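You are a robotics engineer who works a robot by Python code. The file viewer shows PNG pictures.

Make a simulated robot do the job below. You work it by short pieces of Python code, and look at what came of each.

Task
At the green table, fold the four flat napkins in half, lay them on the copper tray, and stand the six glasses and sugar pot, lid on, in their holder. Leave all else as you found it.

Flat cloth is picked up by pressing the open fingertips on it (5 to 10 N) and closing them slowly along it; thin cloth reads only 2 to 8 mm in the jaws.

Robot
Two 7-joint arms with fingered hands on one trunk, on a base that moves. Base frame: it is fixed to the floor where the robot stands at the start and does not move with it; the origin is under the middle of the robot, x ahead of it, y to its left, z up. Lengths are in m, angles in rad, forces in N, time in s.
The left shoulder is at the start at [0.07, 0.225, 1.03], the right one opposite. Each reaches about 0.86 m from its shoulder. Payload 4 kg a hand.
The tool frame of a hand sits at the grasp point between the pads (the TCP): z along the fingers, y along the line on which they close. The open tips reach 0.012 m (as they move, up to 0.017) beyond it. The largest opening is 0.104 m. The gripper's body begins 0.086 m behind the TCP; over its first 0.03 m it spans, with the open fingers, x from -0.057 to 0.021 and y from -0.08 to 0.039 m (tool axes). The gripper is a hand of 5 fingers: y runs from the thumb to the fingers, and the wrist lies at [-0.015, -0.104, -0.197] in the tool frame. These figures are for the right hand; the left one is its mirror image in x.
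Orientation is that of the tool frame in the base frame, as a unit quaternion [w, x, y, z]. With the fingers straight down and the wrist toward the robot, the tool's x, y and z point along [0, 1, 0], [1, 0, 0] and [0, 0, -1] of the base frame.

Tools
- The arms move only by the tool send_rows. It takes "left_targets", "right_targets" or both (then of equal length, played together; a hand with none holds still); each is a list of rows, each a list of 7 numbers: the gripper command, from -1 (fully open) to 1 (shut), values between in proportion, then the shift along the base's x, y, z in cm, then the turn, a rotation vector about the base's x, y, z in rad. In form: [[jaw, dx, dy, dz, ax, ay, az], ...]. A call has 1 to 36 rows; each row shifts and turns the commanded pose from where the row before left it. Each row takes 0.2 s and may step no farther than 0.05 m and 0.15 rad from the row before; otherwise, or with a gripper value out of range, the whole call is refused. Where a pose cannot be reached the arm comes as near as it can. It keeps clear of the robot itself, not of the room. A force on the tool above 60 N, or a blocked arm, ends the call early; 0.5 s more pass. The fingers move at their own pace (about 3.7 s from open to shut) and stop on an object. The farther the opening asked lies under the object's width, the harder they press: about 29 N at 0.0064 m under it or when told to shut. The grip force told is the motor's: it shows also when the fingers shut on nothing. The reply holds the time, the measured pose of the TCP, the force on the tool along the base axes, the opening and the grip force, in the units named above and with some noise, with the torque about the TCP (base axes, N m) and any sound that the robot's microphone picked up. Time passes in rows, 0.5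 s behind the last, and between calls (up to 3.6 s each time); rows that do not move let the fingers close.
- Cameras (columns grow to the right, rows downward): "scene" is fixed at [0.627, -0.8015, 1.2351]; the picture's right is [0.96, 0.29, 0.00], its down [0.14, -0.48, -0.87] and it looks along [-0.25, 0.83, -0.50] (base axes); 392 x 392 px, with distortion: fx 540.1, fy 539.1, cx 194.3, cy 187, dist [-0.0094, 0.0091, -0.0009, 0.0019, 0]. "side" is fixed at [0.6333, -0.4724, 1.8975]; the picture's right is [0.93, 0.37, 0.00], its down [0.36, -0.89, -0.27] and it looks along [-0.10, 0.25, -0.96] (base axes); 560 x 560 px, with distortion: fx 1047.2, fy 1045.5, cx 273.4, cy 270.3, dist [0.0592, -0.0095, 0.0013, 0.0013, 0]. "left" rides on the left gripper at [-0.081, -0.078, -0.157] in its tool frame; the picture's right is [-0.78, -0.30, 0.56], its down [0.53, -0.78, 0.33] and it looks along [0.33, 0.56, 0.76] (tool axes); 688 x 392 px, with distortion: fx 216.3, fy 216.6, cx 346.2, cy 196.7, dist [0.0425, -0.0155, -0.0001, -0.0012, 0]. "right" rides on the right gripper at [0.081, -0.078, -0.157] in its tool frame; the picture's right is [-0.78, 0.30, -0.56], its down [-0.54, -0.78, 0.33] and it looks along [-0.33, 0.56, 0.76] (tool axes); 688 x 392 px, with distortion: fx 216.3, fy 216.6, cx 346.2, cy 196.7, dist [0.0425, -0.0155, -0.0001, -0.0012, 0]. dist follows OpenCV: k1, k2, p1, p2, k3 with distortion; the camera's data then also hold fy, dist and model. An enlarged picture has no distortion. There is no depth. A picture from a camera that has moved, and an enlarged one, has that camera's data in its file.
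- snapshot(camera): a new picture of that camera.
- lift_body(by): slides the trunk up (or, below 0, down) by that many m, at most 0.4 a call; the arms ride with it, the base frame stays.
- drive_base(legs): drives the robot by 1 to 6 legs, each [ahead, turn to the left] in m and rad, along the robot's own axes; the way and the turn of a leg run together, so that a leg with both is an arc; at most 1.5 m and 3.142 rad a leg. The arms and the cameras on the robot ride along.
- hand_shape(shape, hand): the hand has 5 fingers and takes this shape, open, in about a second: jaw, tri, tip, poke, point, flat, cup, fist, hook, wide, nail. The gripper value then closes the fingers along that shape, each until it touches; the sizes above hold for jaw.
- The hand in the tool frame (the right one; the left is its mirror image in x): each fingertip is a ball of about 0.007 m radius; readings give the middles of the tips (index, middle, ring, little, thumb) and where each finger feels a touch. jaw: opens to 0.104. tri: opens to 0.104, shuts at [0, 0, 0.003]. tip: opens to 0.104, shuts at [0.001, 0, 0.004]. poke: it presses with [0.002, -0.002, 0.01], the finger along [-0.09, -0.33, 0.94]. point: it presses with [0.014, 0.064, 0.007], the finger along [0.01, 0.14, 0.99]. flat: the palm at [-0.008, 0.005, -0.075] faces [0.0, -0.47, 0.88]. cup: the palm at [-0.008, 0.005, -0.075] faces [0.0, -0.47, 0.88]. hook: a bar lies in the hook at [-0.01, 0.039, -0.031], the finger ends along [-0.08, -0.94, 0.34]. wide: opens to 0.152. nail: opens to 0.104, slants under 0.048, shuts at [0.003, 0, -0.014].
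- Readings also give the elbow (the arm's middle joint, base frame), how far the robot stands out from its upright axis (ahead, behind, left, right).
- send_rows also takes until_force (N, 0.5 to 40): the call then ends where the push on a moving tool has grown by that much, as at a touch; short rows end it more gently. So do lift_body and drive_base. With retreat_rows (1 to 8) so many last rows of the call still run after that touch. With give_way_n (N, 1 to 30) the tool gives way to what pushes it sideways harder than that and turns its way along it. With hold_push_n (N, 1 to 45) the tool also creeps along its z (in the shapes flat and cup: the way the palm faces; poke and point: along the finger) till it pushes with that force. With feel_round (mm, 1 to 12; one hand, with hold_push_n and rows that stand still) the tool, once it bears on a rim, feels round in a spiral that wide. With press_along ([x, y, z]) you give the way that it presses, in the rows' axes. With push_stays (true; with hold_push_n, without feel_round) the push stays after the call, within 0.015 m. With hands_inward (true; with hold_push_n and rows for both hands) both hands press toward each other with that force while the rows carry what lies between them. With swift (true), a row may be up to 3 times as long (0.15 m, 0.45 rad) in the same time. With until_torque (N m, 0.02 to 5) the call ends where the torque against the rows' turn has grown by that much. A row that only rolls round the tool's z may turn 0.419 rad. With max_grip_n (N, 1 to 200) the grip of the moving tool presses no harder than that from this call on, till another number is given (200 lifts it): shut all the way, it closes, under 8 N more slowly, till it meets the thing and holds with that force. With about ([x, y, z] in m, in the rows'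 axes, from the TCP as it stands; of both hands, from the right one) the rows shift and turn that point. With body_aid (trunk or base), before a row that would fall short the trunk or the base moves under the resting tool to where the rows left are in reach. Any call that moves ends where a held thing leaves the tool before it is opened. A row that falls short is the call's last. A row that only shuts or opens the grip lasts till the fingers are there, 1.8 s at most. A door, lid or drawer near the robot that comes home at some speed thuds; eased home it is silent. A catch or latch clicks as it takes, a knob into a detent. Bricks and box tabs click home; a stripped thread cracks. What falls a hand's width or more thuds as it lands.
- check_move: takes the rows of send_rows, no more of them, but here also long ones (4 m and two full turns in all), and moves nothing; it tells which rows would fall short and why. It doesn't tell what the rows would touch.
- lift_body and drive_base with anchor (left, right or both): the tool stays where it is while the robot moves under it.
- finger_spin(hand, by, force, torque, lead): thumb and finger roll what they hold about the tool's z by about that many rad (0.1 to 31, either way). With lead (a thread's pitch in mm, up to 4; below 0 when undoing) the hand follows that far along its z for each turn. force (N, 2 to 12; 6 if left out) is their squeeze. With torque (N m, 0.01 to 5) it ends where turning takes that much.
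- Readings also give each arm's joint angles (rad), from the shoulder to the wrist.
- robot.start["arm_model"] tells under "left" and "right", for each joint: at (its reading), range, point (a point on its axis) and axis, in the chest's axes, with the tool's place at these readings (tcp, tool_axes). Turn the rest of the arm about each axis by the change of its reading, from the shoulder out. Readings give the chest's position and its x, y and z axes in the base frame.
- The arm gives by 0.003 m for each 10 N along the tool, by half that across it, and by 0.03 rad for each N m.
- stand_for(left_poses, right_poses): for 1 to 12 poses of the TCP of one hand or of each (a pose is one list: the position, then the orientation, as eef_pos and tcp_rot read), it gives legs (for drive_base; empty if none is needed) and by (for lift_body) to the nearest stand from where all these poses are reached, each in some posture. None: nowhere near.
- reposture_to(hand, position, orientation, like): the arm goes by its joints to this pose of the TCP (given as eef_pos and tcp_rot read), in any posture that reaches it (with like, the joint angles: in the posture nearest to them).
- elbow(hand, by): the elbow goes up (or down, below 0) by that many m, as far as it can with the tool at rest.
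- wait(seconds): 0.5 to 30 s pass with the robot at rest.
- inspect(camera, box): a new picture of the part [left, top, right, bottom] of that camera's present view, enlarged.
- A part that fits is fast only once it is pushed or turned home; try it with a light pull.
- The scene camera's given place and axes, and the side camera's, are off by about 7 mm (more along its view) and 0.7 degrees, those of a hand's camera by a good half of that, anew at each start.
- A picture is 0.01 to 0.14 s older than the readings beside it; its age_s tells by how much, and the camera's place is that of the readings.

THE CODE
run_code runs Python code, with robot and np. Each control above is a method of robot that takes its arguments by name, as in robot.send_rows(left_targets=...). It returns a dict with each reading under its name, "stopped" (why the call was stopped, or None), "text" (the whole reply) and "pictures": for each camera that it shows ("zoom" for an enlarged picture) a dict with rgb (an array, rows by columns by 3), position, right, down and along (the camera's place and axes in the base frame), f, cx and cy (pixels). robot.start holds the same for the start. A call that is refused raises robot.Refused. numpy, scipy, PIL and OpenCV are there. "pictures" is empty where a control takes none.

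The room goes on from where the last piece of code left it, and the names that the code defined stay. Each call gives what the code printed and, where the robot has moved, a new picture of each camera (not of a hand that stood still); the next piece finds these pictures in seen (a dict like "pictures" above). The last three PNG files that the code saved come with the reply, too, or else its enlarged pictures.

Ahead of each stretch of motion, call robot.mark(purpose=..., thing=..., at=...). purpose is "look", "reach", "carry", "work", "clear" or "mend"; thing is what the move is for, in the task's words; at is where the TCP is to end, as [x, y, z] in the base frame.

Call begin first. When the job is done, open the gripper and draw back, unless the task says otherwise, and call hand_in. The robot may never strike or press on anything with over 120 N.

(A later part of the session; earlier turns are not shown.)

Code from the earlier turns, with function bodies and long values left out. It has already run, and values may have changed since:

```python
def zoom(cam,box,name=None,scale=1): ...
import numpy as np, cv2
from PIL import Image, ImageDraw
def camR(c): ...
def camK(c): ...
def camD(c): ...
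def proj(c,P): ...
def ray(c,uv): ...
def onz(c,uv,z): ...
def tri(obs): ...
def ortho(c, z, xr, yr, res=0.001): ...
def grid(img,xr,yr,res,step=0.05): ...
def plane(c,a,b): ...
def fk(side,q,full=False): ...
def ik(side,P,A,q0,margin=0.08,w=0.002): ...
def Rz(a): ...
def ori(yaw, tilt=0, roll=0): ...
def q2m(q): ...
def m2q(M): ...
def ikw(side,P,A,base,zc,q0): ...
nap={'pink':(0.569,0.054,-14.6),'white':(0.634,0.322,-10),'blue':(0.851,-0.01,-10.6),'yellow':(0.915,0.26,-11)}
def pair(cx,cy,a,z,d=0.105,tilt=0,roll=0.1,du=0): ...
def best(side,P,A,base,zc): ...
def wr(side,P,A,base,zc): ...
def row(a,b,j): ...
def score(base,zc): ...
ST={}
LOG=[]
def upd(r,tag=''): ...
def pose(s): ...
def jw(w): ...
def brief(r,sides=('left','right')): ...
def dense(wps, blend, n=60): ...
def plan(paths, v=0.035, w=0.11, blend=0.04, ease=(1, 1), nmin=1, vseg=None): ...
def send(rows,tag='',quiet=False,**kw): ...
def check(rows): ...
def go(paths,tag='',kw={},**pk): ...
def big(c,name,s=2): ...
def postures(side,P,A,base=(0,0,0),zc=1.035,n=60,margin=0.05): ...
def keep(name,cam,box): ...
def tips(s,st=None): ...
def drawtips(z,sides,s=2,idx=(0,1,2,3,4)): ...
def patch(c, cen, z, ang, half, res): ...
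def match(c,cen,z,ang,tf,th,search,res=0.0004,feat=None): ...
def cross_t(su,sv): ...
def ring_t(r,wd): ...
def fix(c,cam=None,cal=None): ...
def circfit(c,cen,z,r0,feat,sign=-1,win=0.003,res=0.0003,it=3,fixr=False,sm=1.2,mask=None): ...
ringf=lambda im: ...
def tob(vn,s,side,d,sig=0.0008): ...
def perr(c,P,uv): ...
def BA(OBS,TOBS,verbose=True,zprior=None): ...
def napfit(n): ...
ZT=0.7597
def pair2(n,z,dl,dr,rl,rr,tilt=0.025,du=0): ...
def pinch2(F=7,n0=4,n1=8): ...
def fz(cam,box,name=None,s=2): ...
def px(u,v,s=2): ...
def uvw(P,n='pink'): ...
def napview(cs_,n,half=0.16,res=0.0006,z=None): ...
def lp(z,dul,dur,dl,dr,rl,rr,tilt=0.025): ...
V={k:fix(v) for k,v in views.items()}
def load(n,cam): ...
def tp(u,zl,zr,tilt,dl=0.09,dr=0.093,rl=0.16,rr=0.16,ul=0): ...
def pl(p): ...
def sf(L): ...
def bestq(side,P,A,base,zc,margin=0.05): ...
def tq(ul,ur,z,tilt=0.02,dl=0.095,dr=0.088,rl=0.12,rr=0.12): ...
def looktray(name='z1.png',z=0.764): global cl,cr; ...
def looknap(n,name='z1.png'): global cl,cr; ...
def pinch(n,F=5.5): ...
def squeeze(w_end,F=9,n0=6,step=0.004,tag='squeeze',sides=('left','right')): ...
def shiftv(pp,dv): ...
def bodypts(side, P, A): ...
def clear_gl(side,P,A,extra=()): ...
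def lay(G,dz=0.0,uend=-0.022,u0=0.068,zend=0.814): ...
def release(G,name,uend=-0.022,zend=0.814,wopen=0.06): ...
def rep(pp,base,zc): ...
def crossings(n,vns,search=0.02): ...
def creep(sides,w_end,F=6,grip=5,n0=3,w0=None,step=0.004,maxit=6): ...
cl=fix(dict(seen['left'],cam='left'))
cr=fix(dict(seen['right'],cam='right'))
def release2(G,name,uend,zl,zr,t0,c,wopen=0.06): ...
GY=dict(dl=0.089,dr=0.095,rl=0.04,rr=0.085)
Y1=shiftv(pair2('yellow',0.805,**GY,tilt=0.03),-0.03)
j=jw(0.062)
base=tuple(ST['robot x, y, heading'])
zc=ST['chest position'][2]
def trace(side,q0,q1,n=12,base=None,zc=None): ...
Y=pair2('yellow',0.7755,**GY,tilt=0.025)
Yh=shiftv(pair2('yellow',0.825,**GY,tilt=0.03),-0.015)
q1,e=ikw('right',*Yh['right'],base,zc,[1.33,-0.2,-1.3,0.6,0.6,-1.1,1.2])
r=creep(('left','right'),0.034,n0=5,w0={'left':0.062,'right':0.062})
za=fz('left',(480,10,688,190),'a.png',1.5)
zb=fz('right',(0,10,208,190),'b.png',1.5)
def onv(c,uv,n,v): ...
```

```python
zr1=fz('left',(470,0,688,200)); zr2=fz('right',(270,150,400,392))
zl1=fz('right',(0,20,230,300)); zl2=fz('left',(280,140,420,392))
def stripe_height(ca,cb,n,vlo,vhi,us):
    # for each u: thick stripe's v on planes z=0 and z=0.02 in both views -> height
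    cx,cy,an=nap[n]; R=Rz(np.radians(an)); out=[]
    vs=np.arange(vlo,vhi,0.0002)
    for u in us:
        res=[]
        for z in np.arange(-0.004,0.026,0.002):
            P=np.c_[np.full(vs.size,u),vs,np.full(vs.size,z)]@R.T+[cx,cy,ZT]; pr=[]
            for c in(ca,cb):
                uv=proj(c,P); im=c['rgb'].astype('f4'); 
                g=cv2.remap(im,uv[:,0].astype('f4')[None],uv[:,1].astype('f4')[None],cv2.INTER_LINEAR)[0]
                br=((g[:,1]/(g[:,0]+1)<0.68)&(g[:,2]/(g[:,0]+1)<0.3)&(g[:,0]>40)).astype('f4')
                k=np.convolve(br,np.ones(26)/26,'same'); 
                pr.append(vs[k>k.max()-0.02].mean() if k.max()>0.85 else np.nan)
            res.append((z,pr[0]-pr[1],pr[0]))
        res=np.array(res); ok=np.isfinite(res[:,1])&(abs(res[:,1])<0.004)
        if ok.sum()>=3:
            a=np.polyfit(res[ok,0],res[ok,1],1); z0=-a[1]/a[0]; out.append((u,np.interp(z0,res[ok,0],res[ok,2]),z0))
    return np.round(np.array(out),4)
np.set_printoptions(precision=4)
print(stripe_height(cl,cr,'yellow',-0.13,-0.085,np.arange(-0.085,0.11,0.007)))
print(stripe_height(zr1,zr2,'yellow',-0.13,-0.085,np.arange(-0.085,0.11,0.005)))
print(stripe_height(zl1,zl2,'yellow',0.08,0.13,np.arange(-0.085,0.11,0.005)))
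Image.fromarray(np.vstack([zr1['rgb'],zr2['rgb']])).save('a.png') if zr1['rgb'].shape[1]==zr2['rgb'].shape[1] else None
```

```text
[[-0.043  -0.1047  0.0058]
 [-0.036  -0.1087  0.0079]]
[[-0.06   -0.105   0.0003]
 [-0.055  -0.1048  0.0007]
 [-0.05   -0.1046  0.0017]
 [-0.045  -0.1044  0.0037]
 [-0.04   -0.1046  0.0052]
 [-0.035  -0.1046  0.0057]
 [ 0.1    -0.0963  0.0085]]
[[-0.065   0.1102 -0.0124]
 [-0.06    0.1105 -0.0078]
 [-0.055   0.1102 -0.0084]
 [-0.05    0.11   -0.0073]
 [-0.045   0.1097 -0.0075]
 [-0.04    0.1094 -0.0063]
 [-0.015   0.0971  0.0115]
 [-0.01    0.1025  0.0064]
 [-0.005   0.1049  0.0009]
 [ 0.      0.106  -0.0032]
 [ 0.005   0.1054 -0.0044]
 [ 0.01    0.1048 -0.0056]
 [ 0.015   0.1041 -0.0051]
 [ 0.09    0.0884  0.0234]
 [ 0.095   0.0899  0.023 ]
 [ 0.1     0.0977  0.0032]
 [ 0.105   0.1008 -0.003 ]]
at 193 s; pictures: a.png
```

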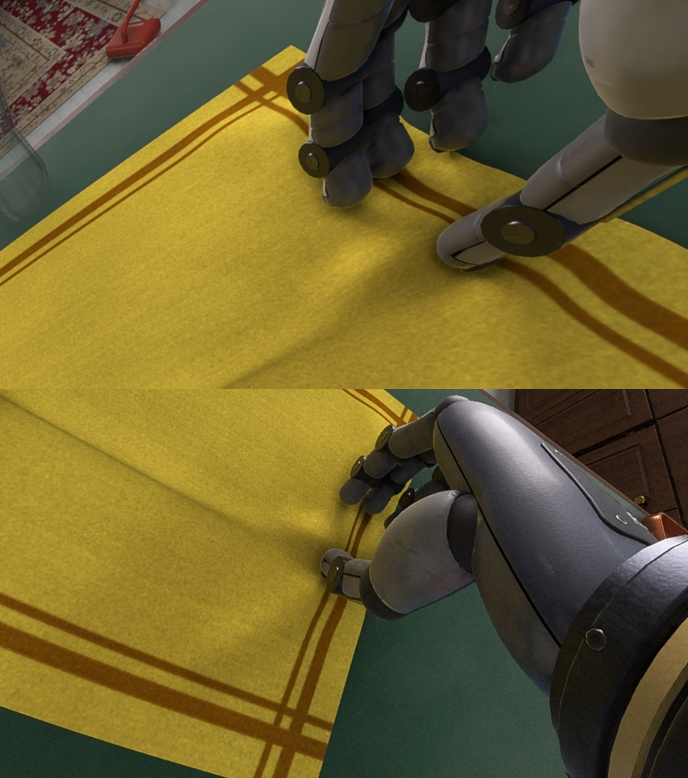

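```python
def showlog(r_,tag=''):
    for s in('left','right'):
        T=tips(s,r_); A=q2m(r_[s+'_tcp_rot']); t=r_.get(s+'_touch')
        print(' ',tag,s[0],'w',r_[s+'_gripper_width'],'g',r_[s+'_grip_force'],'Fz',r_[s+'_contact_force'][2],'tilt %.3f roll %.3f'%(A[2,1],A[2,0]),'z',np.round((T[:,2]-ZT)*1000,1),'y',np.round(np.array(r_[s+'_fingertips'])[:,1]*1000,1),'touch',[i for i in range(5) if t and t[i]])
for tag,r_ in LOG:
    if tag in('pinch_pink','pinch2','pinchL1','pinchL2','pinch_blue','squeeze','blueR1','blueR2','blueR3','blueL1','blueL2','white1','ease','creep','shut'): showlog(r_,tag)
r=upd(robot.wait(seconds=0.5),'wait'); showlog(r,'now')
```

```text
pinch_pink l w 0.0446 g 0.2 Fz 3.4 tilt 0.029 roll -0.083 z [10.6  9.3 11.6 23.4  8.6] y [ 29.8  31.2  29.5  33.1 -28.8] touch []
  pinch_pink r w 0.0274 g 3.1 Fz 1.7 tilt 0.032 roll 0.058 z [ 9.3  8.1 11.5 22.4  9.1] y [ 19.8  20.8  17.4  19.  -17.1] touch []
  pinch2 l w 0.0 g 0.0 Fz 4.3 tilt 0.042 roll -0.083 z [ 8.7  8.1 10.4 20.9 10.3] y [ 6.5  4.   0.4  0.7 -3.3] touch []
  pinch2 r w 0.0022 g 29.5 Fz 3.5 tilt 0.039 roll 0.061 z [ 7.9  8.7  9.9 20.7 11. ] y [ 8.3  5.2  4.   6.4 -2.3] touch []
  pinchL1 l w 0.0451 g 0.0 Fz 2.6 tilt 0.022 roll -0.024 z [ 9.2  9.6 13.6 24.9  9.1] y [ 31.5  31.6  30.6  33.4 -29.7] touch []
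  pinchL1 r w 0.001 g 29.4 Fz 0.8 tilt 0.026 roll 0.196 z [39.5 38.1 37.1 45.1 40.6] y [ 9.2  3.9  2.5  4.3 -2.5] touch []
  pinchL2 l w 0.0 g 29.3 Fz 5.5 tilt 0.023 roll -0.020 z [ 8.5  8.  10.5 22.5  9.5] y [ -0.6  -3.1   0.3   1.7 -11.6] touch []
  pinchL2 r w 0.001 g 28.6 Fz 0.6 tilt 0.027 roll 0.195 z [39.9 38.5 37.5 45.6 41. ] y [ 9.2  3.9  2.5  4.3 -2.5] touch []
  pinch_blue l w 0.0 g 28.5 Fz 1.5 tilt 0.029 roll -0.071 z [ 7.6  9.2  9.6 19.9 10.9] y [ 0.6 -2.5 -0.9  1.3 -3.2] touch []
  pinch_blue r w 0.0 g 0.1 Fz 3.1 tilt 0.025 roll 0.065 z [ 9.8  7.4 11.5 22.1  9.8] y [ 1.6 -2.5  0.6  2.3 -9.5] touch []
  squeeze l w 0.042 g 5.4 Fz 2.4 tilt 0.015 roll -0.076 z [ 9.7  9.3 10.7 21.6 10. ] y [ 27.4  29.9  26.4  27.7 -24.7] touch []
  squeeze r w 0.0607 g 0.0 Fz 4.6 tilt 0.022 roll 0.071 z [10.2  8.9 11.4 22.7  9.2] y [ 37.8  38.   38.6  41.6 -37.9] touch []
  ease l w 0.061 g 0.1 Fz 3.8 tilt 0.017 roll -0.076 z [10.   8.7 11.1 22.4  9.2] y [ 37.9  37.9  39.1  40.7 -38.8] touch []
  ease r w 0.0607 g 0.1 Fz 0.9 tilt 0.020 roll 0.070 z [18.3 17.1 19.6 30.9 17.5] y [ 37.8  38.   38.6  41.6 -37.9] touch []
  blueR1 l w 0.0403 g 0.1 Fz -1.1 tilt 0.011 roll -0.128 z [25.4 23.1 24.7 35.6 25.8] y [ 27.6  26.2  27.3  29.8 -27.8] touch []
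  blueR1 r w 0.0482 g 0.0 Fz 6.2 tilt 0.017 roll 0.052 z [ 9.5  8.6 11.3 23.5  9.3] y [ 31.2  31.9  31.6  34.3 -31.7] touch []
  blueR2 l w 0.0403 g 0.2 Fz -1.0 tilt 0.011 roll -0.128 z [25.4 23.1 24.7 35.6 25.8] y [ 27.6  26.2  27.3  29.8 -27.8] touch []
  blueR2 r w 0.0233 g 5.8 Fz 6.5 tilt 0.020 roll 0.053 z [ 8.7  8.6 11.  21.5  9.7] y [ 16.5  20.   15.2  17.  -13.4] touch []
  blueR3 l w 0.0403 g 0.1 Fz -1.1 tilt 0.011 roll -0.128 z [25.2 22.9 24.5 35.4 25.6] y [ 27.6  26.2  27.3  29.8 -27.8] touch []
  blueR3 r w 0.0072 g 14.0 Fz 5.0 tilt 0.020 roll 0.053 z [ 9.6  8.2  9.8 21.7 11.7] y [ 9.9  8.1  7.8  8.6 -2. ] touch []
  blueL1 l w 0.0185 g 0.9 Fz 5.9 tilt 0.025 roll -0.047 z [ 7.7  8.2 10.6 22.6  9.3] y [ 13.6  16.   10.8  12.9 -13.2] touch [4]
  blueL1 r w 0.0046 g 13.3 Fz 0.9 tilt 0.017 roll 0.247 z [30.7 27.5 26.5 34.3 33.2] y [10.8  8.1  5.3  7.8 -2. ] touch []
  blueL2 l w 0.0072 g 14.2 Fz 5.1 tilt 0.026 roll -0.048 z [ 8.6  8.8  9.2 21.4 10.8] y [ 9.1  7.5  5.9  8.  -3.3] touch []
  blueL2 r w 0.0046 g 13.8 Fz 1.0 tilt 0.017 roll 0.247 z [30.7 27.5 26.5 34.3 33.2] y [10.8  8.1  5.3  7.8 -2. ] touch []
  white1 l w 0.0516 g 0.0 Fz 2.1 tilt 0.018 roll -0.057 z [ 9.8  9.1 12.  22.7 10.3] y [ 33.   33.4  34.3  35.6 -34. ] touch []
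  white1 r w 0.0415 g 1.9 Fz 4.8 tilt 0.017 roll 0.061 z [ 9.6  8.6 12.2 23.6  9.4] y [ 27.   28.5  24.7  25.5 -28.9] touch []
  ease l w 0.053 g 0.1 Fz 2.4 tilt 0.020 roll -0.058 z [ 9.2  8.4 11.3 22.   9.9] y [ 33.   33.4  34.3  35.6 -35.3] touch []
  ease r w 0.0643 g 0.1 Fz 1.1 tilt 0.017 roll 0.061 z [10.5  9.8 13.1 24.6 10.2] y [ 39.   38.7  38.9  40.3 -39.7] touch []
  creep l w 0.0286 g 1.6 Fz 4.8 tilt 0.024 roll -0.056 z [ 9.3  9.3 10.8 22.4 10.4] y [ 21.3  23.   17.4  20.2 -18.6] touch [4]
  creep r w 0.0269 g 1.4 Fz 5.5 tilt 0.023 roll 0.062 z [ 9.4  9.1 11.1 22.4  9.3] y [ 19.4  22.7  16.3  18.4 -16.5] touch []
  creep l w 0.019 g 4.9 Fz 5.5 tilt 0.028 roll -0.054 z [ 9.1  8.8  9.9 21.7  9.9] y [12.9 18.2 11.9 14.2 -9.5] touch []
  creep r w 0.0202 g 5.5 Fz 3.6 tilt 0.023 roll 0.062 z [ 9.3  7.8  9.4 20.9 10.1] y [ 15.1  17.1  13.   14.6 -10.6] touch []
  shut l w 0.0084 g 13.5 Fz 5.7 tilt 0.029 roll -0.058 z [ 7.7  8.8 10.5 21.1 11.9] y [10.5  9.8  7.5 10.6 -2.4] touch []
  shut r w 0.0094 g 13.8 Fz 6.2 tilt 0.023 roll 0.062 z [ 9.   7.9  9.4 20.5 10.9] y [11.1  9.5  7.5 10.4 -1.7] touch []
  creep l w 0.036 g 5.2 Fz 0.6 tilt 0.024 roll -0.037 z [ 9.   8.3 11.  22.9  9.4] y [ 20.7  25.2  20.1  21.6 -25.2] touch []
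  creep r w 0.0379 g 4.9 Fz 3.7 tilt 0.024 roll 0.088 z [10.   8.8 10.  21.3 10.4] y [ 24.1  27.8  24.3  25.5 -22.6] touch []
  creep l w 0.0336 g 0.0 Fz 6.8 tilt 0.027 roll -0.037 z [10.   7.9 11.9 24.5  9.8] y [ 24.1  23.6  25.4  27.9 -24.1] touch [4]
  creep r w 0.0314 g 1.2 Fz 6.8 tilt 0.022 roll 0.092 z [10.4  9.1  8.7 20.7  9.7] y [ 20.   24.4  16.6  19.2 -20.6] touch [1]
  now l w 0.0343 g 0.0 Fz 5.2 tilt 0.027 roll -0.037 z [ 9.8  7.7 11.7 24.3  9.6] y [ 24.1  23.6  25.4  27.9 -24.1] touch [4]
  now r w 0.0298 g 1.0 Fz 6.6 tilt 0.022 roll 0.092 z [ 9.2  7.5  9.8 20.9  9.8] y [ 20.2  23.7  15.9  17.9 -20.6] touch [1]
at 194 s; pictures: scene, side
```

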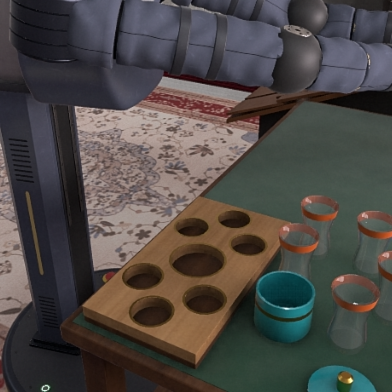

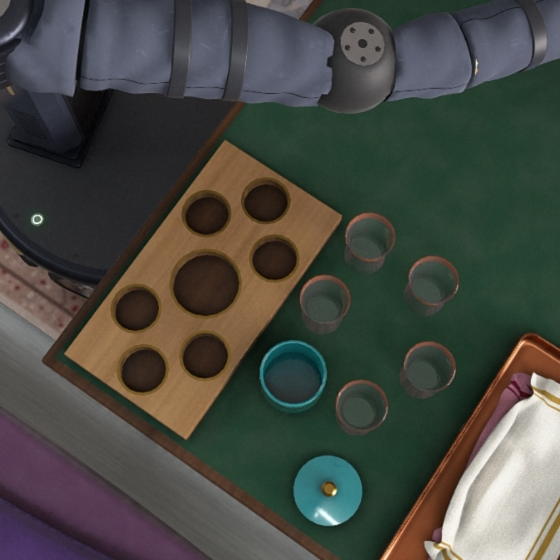

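```python
r=creep(('left','right'),0.018,n0=2,w0={'left':0.034,'right':0.032})
showlog(r)
looknap('yellow','z1.png')
za=fz('left',(480,10,688,190),'a.png',1.5); zb=fz('right',(0,10,208,190),'b.png',1.5)
```

```text
creep 196.4 None [(0.019, 4.7, 4.8), (0.0259, 4.9, 7.0)]
   l w 0.019 g 4.7 Fz 4.8 tilt 0.030 roll -0.036 z [ 9.7  7.4  9.9 23.   9.4] y [ 11.7  17.9  12.3  13.9 -14.1] touch [4]
   r w 0.0259 g 4.9 Fz 7.0 tilt 0.022 roll 0.092 z [ 8.7  7.2  8.7 19.3 10.3] y [ 17.4  18.9  15.9  16.6 -14.2] touch [1]
at 197 s; pictures: scene, right, left, side, z1.png, a.png, b.png
```

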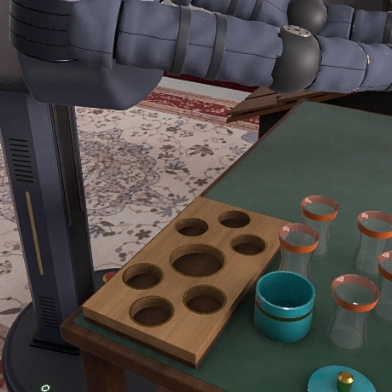

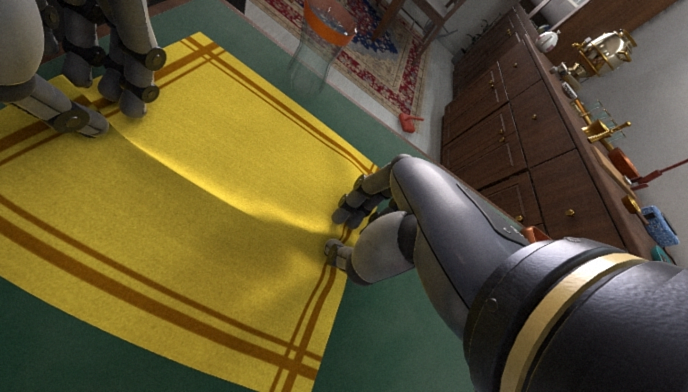

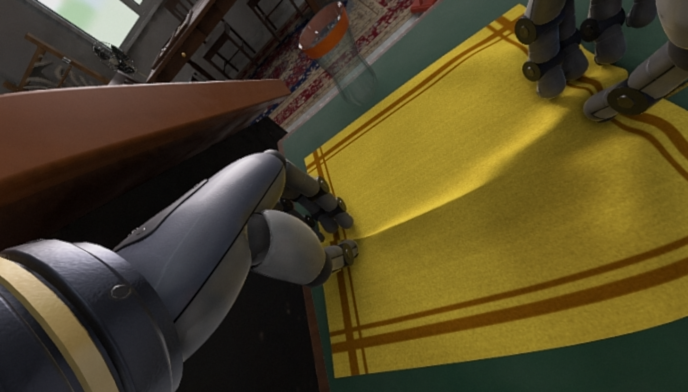

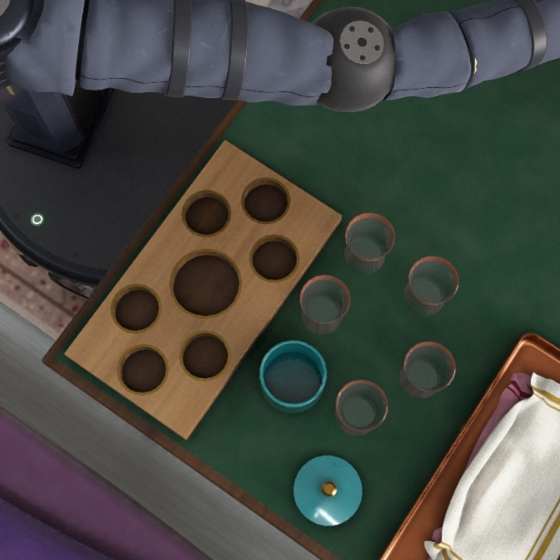

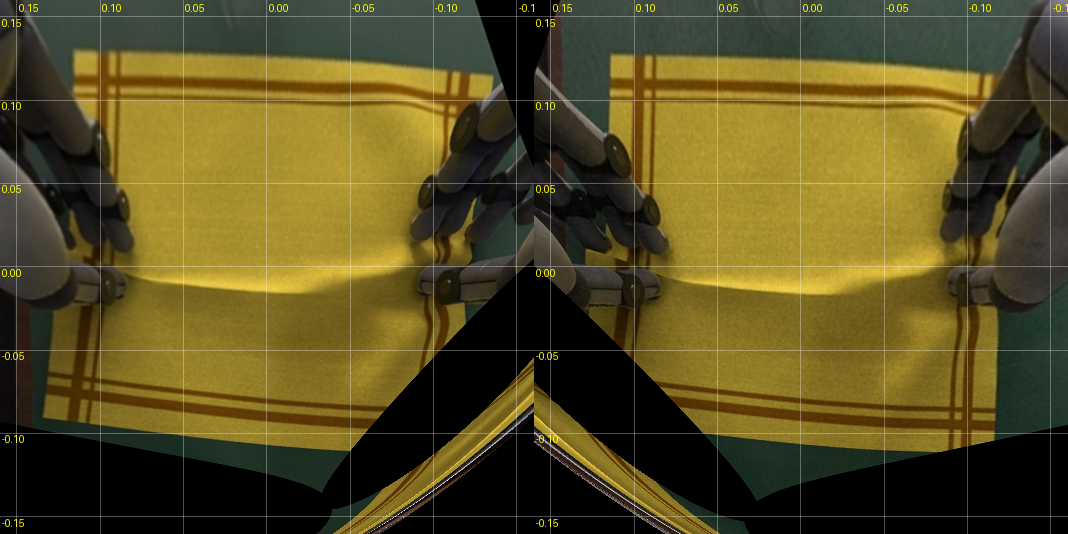

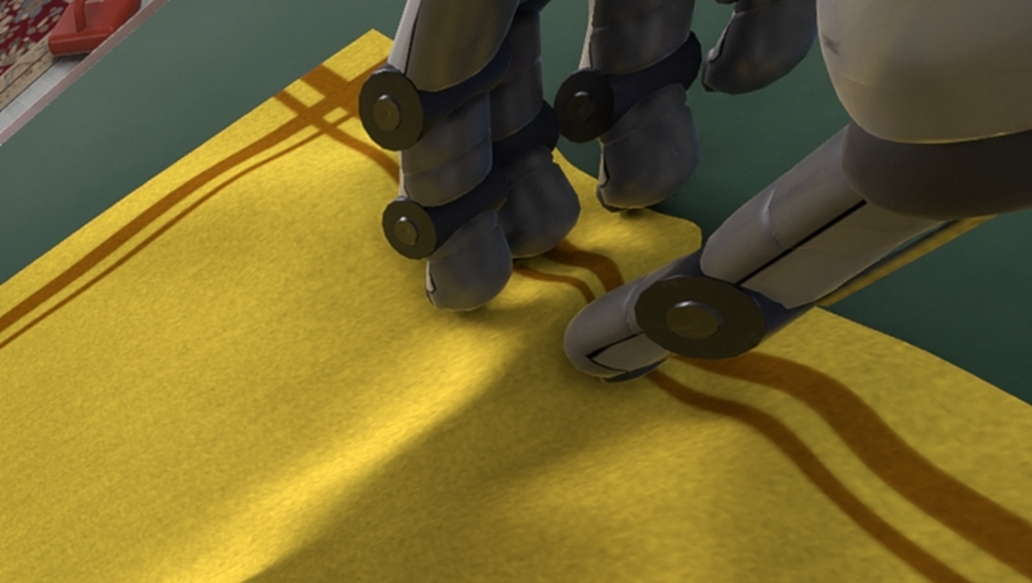

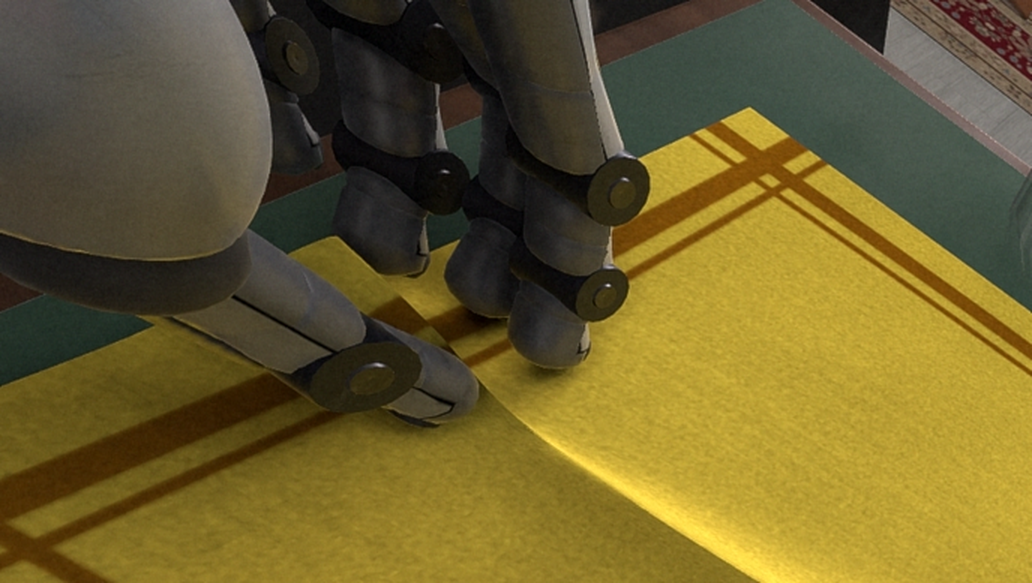

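```python
robot.mark(purpose='work',thing='yellow napkin',at=[float(x) for x in Y['right'][0]])
ws=[0.018,0.018,0.014,0.014,0.010,0.010,0.006,0.006]
r=send({'right_targets':[[jw(w_),0,0,0,0,0,0] for w_ in ws]+[[1,0,0,0,0,0,0]]*2},'shut',quiet=True,hold_push_n=5,max_grip_n=14); print(r['stopped']); showlog(r)
za=fz('left',(480,10,688,190),'a.png',1.5)
```

```text
None
   l w 0.0144 g 0.7 Fz 5.5 tilt 0.027 roll -0.037 z [10.1  8.6 10.6 23.1 10.2] y [ 11.7  14.4   7.9  11.  -13.1] touch [4]
   r w 0.0062 g 14.5 Fz 6.0 tilt 0.020 roll 0.093 z [ 7.6  8.7  8.4 19.7 11.2] y [11.2  7.2  6.2  8.4 -1.9] touch [0]
at 200 s; pictures: scene, right, side, a.png
```

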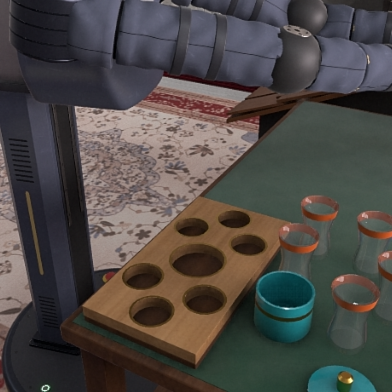

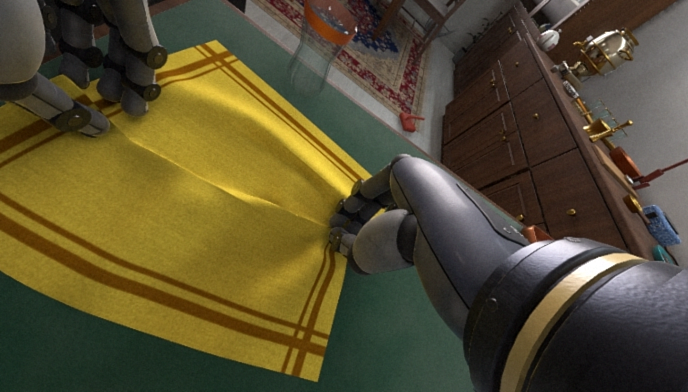

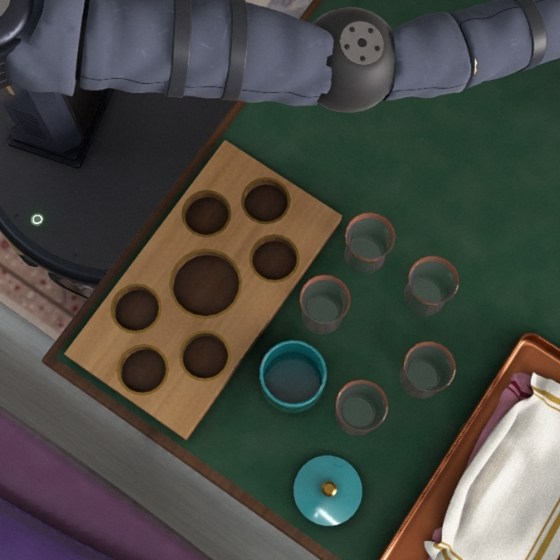

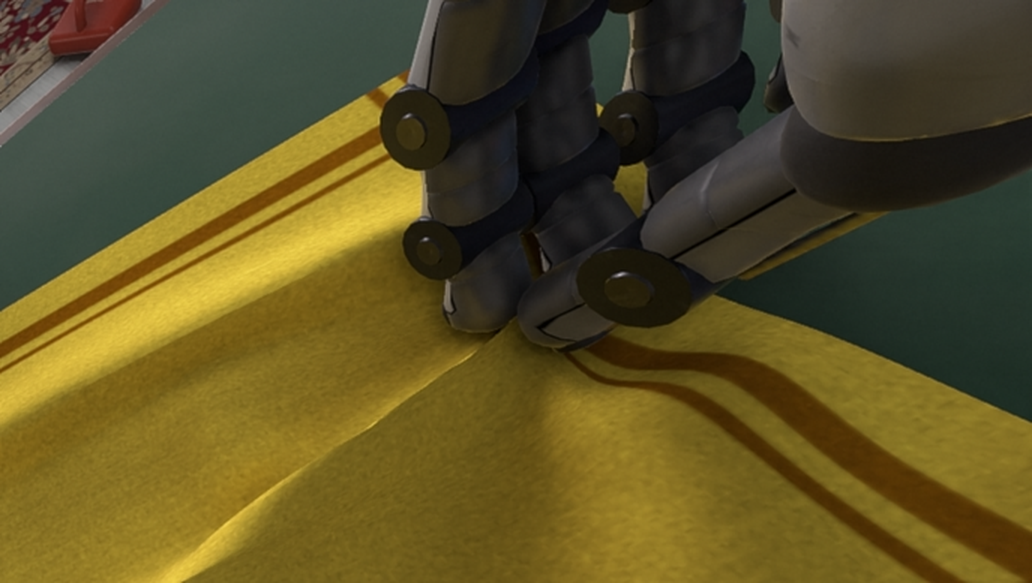

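```python
looknap('yellow','z1.png')
zb=fz('right',(0,10,260,220),'b.png',1.5); zc_=fz('left',(290,90,560,330),'a.png',1.5)
```

```text
at 200 s; pictures: z1.png, b.png, a.png
```

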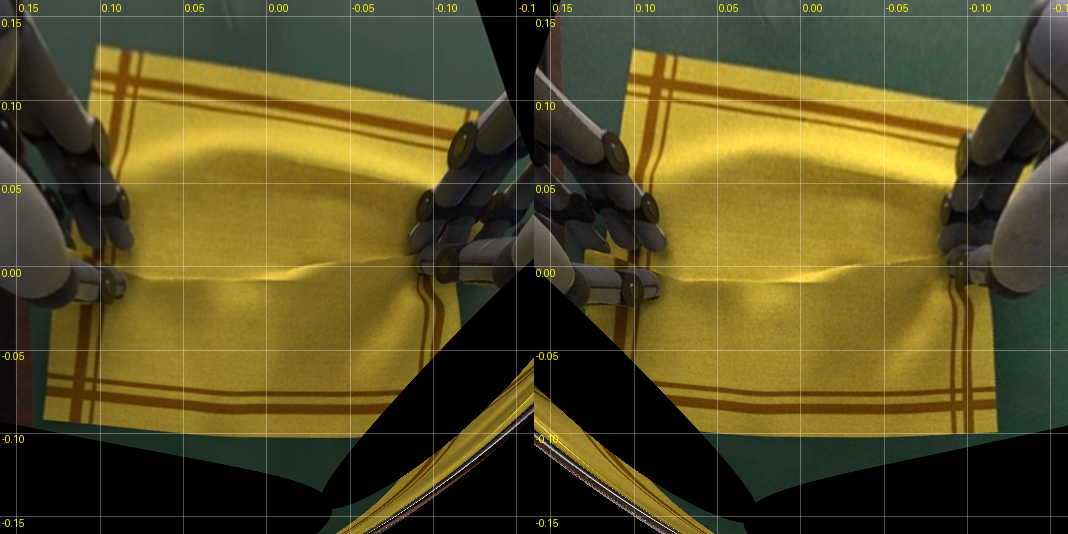

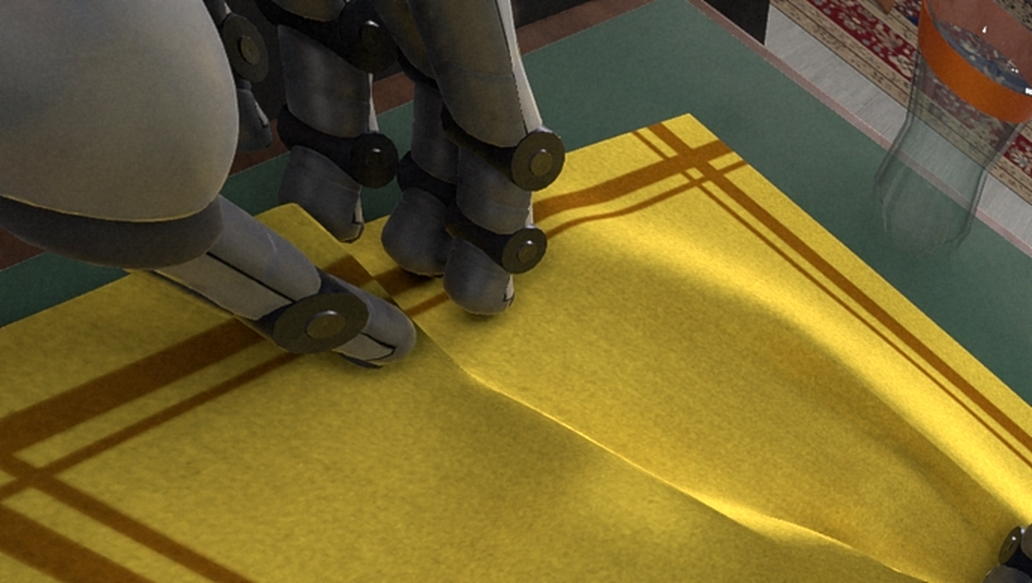

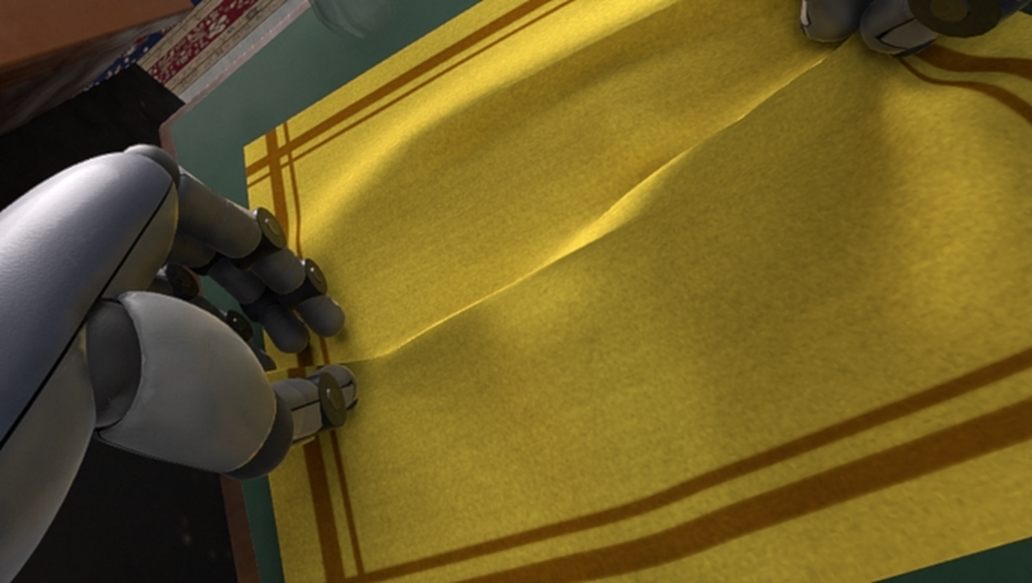

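```python
robot.mark(purpose='mend',thing='yellow napkin',at=[float(x) for x in Y['left'][0]])
ws=list(np.linspace(0.022,0.066,9))+[0.066]*2
r=send({'left_targets':[[jw(w_),0,0,0,0,0,0] for w_ in ws]},'spread',quiet=True,hold_push_n=5); print(r['stopped']); showlog(r)
looknap('yellow','z1.png')
zb=fz('right',(0,10,260,220),'b.png',1.5)
```

```text
None
   l w 0.0684 g 0.1 Fz 4.9 tilt 0.023 roll -0.036 z [ 9.9  8.9 10.7 23.3  7.9] y [ 38.8  39.9  39.2  38.6 -44. ] touch []
   r w 0.0058 g 13.6 Fz 6.2 tilt 0.020 roll 0.093 z [ 7.7  8.7  8.5 19.1 11.3] y [11.2  6.1  4.7  6.4 -1.9] touch [0]
at 204 s; pictures: scene, left, side, z1.png, b.png
```

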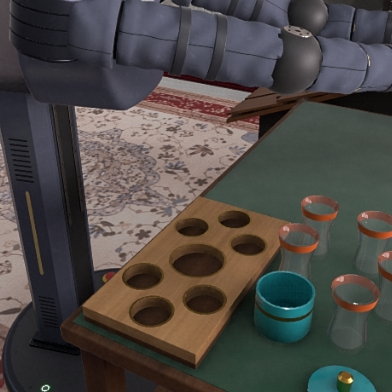

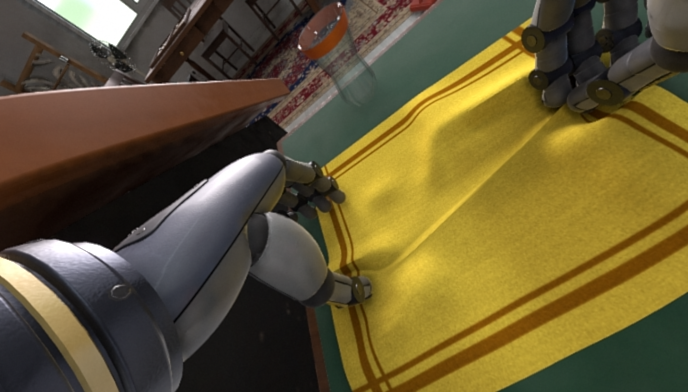

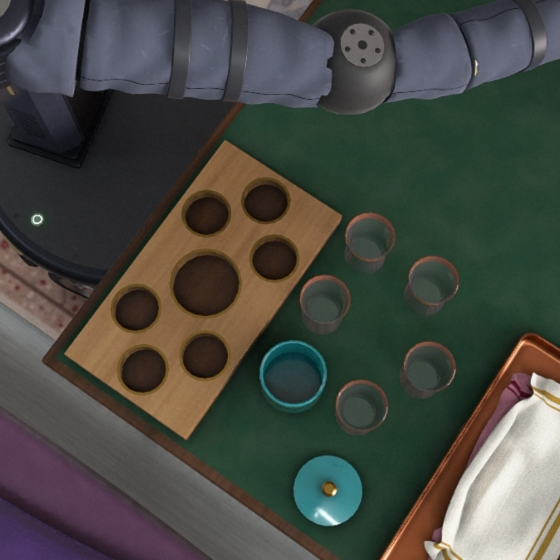

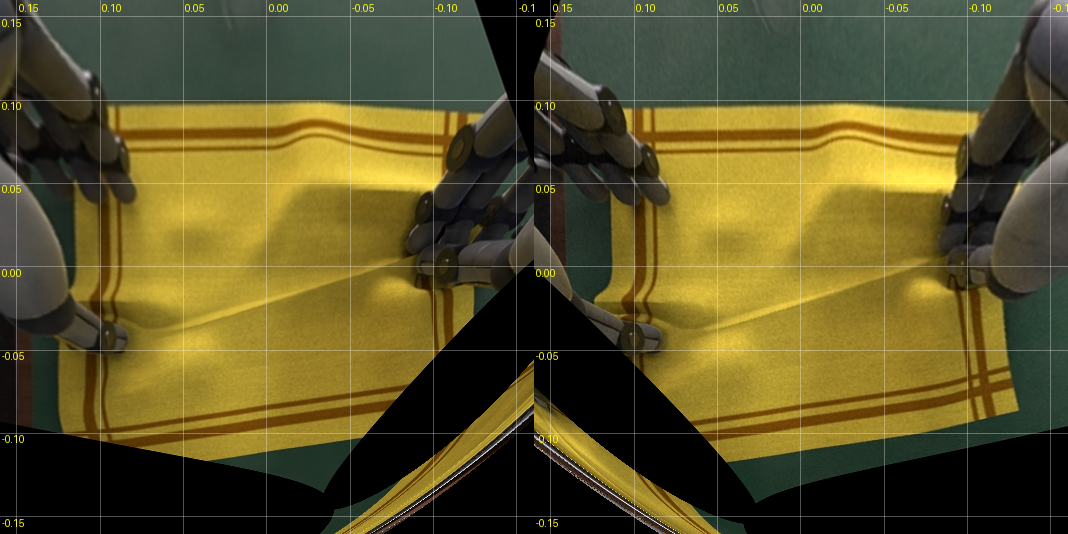

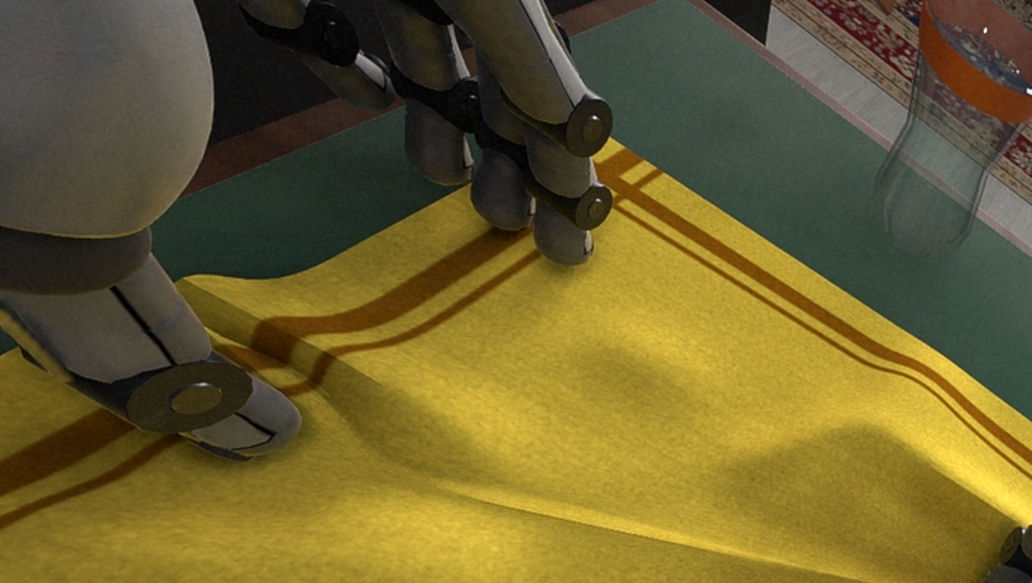

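```python
robot.mark(purpose='work',thing='yellow napkin',at=[float(x) for x in Y['left'][0]])
r=creep(('left',),0.022,n0=1,w0={'left':0.066})
showlog(r)
looknap('yellow','z1.png')
zb=fz('right',(0,10,260,220),'b.png',1.5)
```

```text
creep 210.5 stopped in row 23 (left hand): t [(0.0221, 5.0, 2.4)]
   l w 0.0221 g 5.0 Fz 2.4 tilt 0.027 roll -0.037 z [ 9.4  8.9  9.9 22.  10.2] y [ 14.7  15.9  13.   15.  -14.6] touch []
   r w 0.0058 g 13.9 Fz 5.0 tilt 0.017 roll 0.093 z [ 7.7  8.7  8.5 19.1 10.9] y [11.2  6.1  4.7  6.4 -1.6] touch []
at 211 s; pictures: scene, left, side, z1.png, b.png
```

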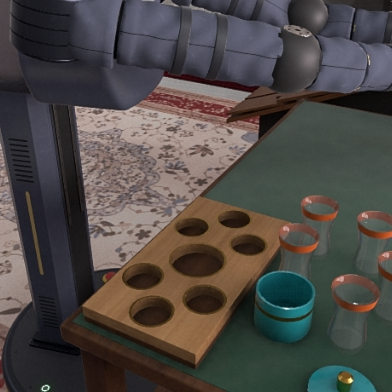

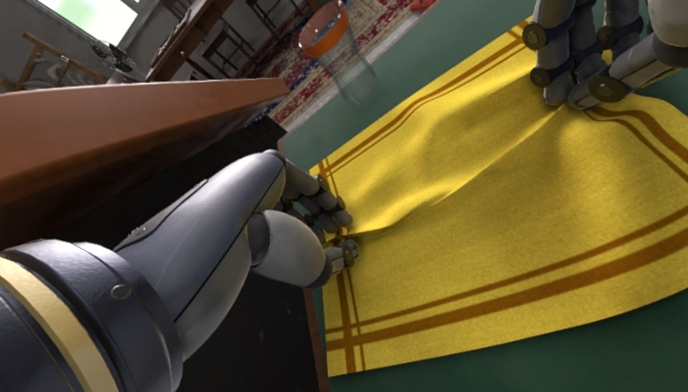

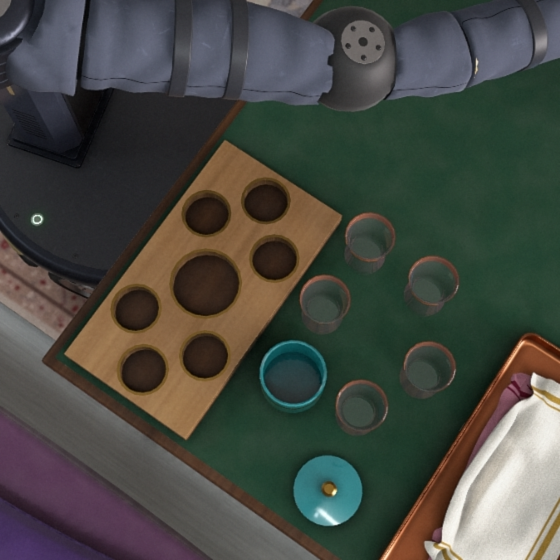

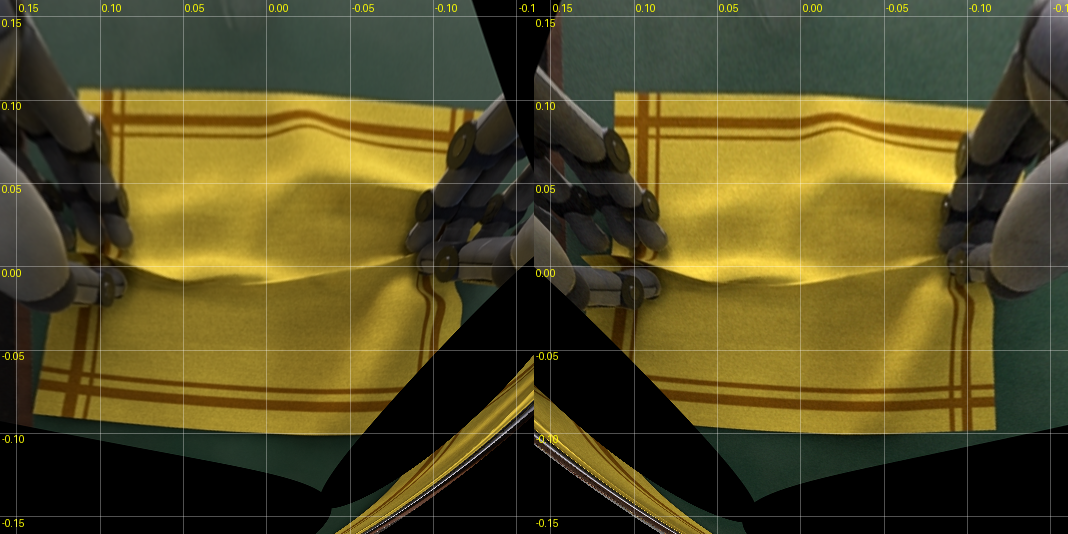

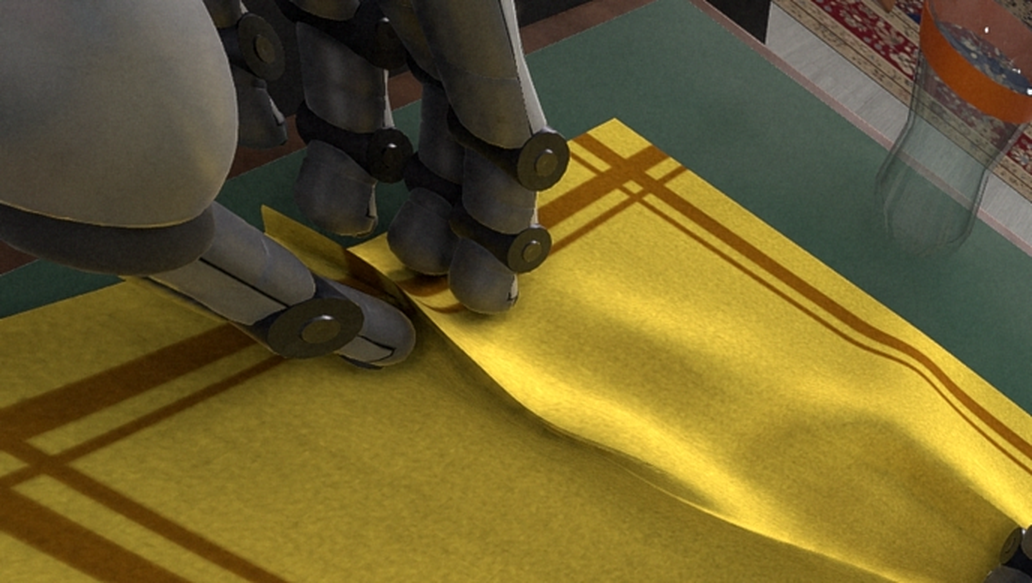

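```python
ws=[0.018,0.018,0.014,0.014,0.010,0.010,0.006,0.006]
r=send({'left_targets':[[jw(w_),0,0,0,0,0,0] for w_ in ws]+[[1,0,0,0,0,0,0]]*2},'shut',quiet=True,hold_push_n=5,max_grip_n=14); print(r['stopped']); showlog(r)
looknap('yellow','z1.png')
zb=fz('right',(0,10,260,220),'b.png',1.5)
```

```text
None
   l w 0.0082 g 13.6 Fz 5.4 tilt 0.030 roll -0.039 z [ 8.8  8.6  9.  21.4 10.9] y [ 8.4  8.1  6.1  7.7 -4.6] touch []
   r w 0.0058 g 13.8 Fz 4.6 tilt 0.017 roll 0.093 z [ 7.8  8.8  8.6 19.2 11. ] y [11.2  6.1  4.7  6.4 -1.6] touch []
at 214 s; pictures: scene, left, side, z1.png, b.png
```

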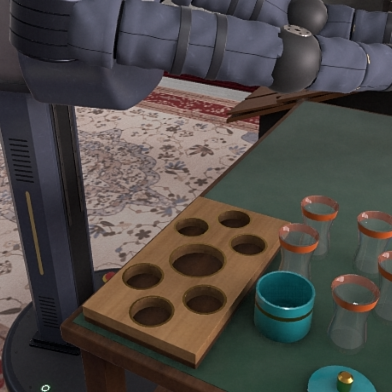

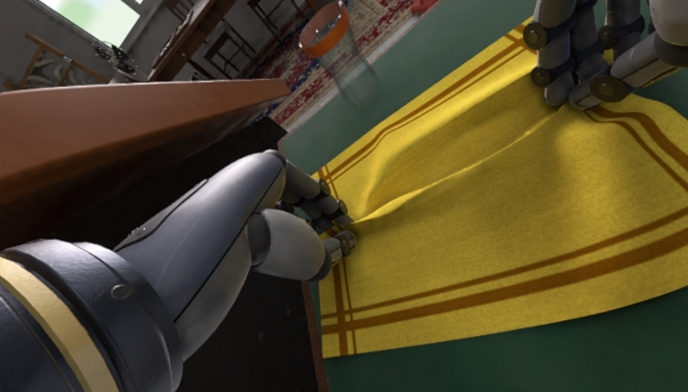

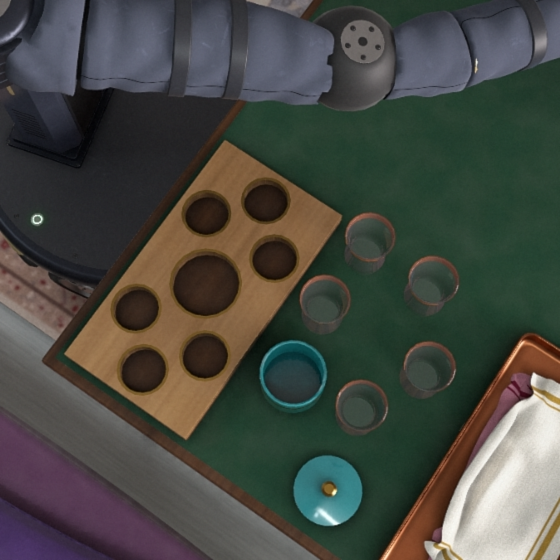

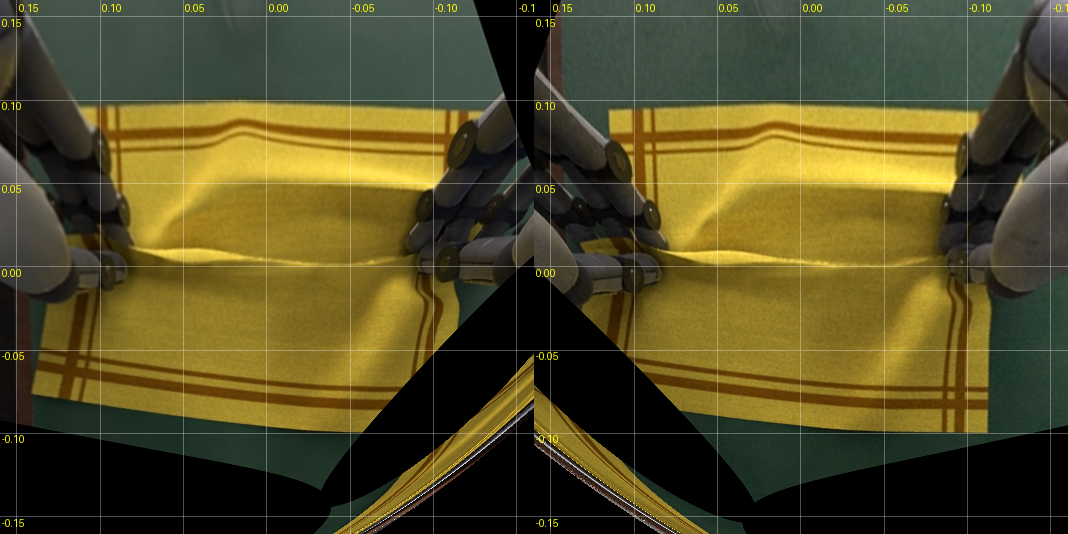

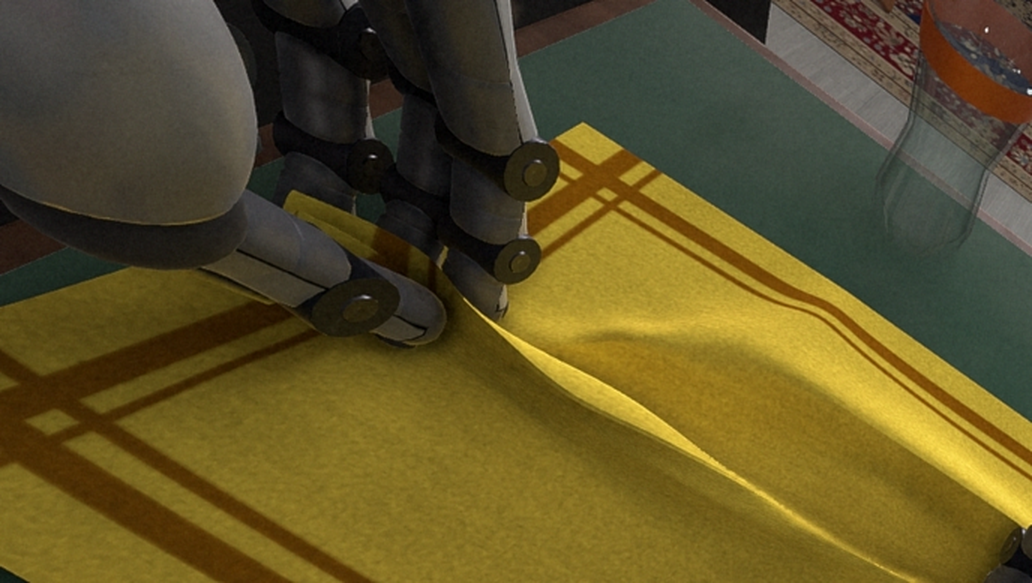

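```python
def yv(z,du,dv,tilt,dl,dr,rl,rr,yaw=0):
    cx,cy,an=nap['yellow']; c=np.array([cx,cy,0])+Rz(np.radians(an))@np.array([du,dv,0])
    return pair2((c[0],c[1],an+yaw),z,dl,dr,rl,rr,tilt=tilt)
L=[yv(0.80,0,-0.008,0.03,0.088,0.094,0.04,0.10),yv(0.87,-0.005,-0.055,0.2,0.087,0.093,0.07,0.13,3),yv(0.945,0.0,-0.13,0.45,0.087,0.093,0.13,0.16,12)]
robot.mark(purpose='work',thing='yellow napkin',at=[float(x) for x in L[-1]['right'][0]])
print([uvw(bodypts('left',*p['left'])[0][0],'yellow') for p in L])
r=go({s:[p[s]+(1,) for p in L] for s in('left','right')},'lift',vseg=[0.009,0.016,0.025],w=0.07,blend=0.025)
print(r['left_joint angles'],r['right_joint angles'],r['left_elbow'],r['right_elbow'])
```

```text
[array([[-0.1098,  0.1029,  0.2333]]), array([[-0.1516,  0.0532,  0.2812]]), array([[-0.2004, -0.0423,  0.3142]])]
t 217.6 stopped: None
  left [0.876, 0.2155, 0.9416] [0.198, 0.712, 0.666, 0.106] F [0.6, 0.8, -0.3] w 0.0038 g 14.6
  right [0.8707, 0.0355, 0.9436] [0.106, 0.685, 0.69, 0.209] F [0.0, 1.0, 0.9] w 0.0055 g 13.8
  > left joints allow a turn about the tool's z of: [1.92, -2.094]
  > right joints allow a turn about the tool's z of: [1.92, -0.698]
  > robot x, y, heading: [0.1507, 0.0692, 0.039]
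  > stops so far: 1
  err left [ 0.2  0.6 -3.4] [ 0.005  0.013 -0.005]
  err right [ 0.5  0.5 -1.4] [-0.004  0.002  0.001]
[1.044, 0.429, -0.763, 1.529, 0.442, -1.103, 0.693] [1.552, 0.48, -1.574, 1.555, 0.517, -1.063, 1.461] [0.479, 0.433, 0.935] [0.537, -0.275, 1.071]
at 218 s; pictures: scene, right, left, side
```

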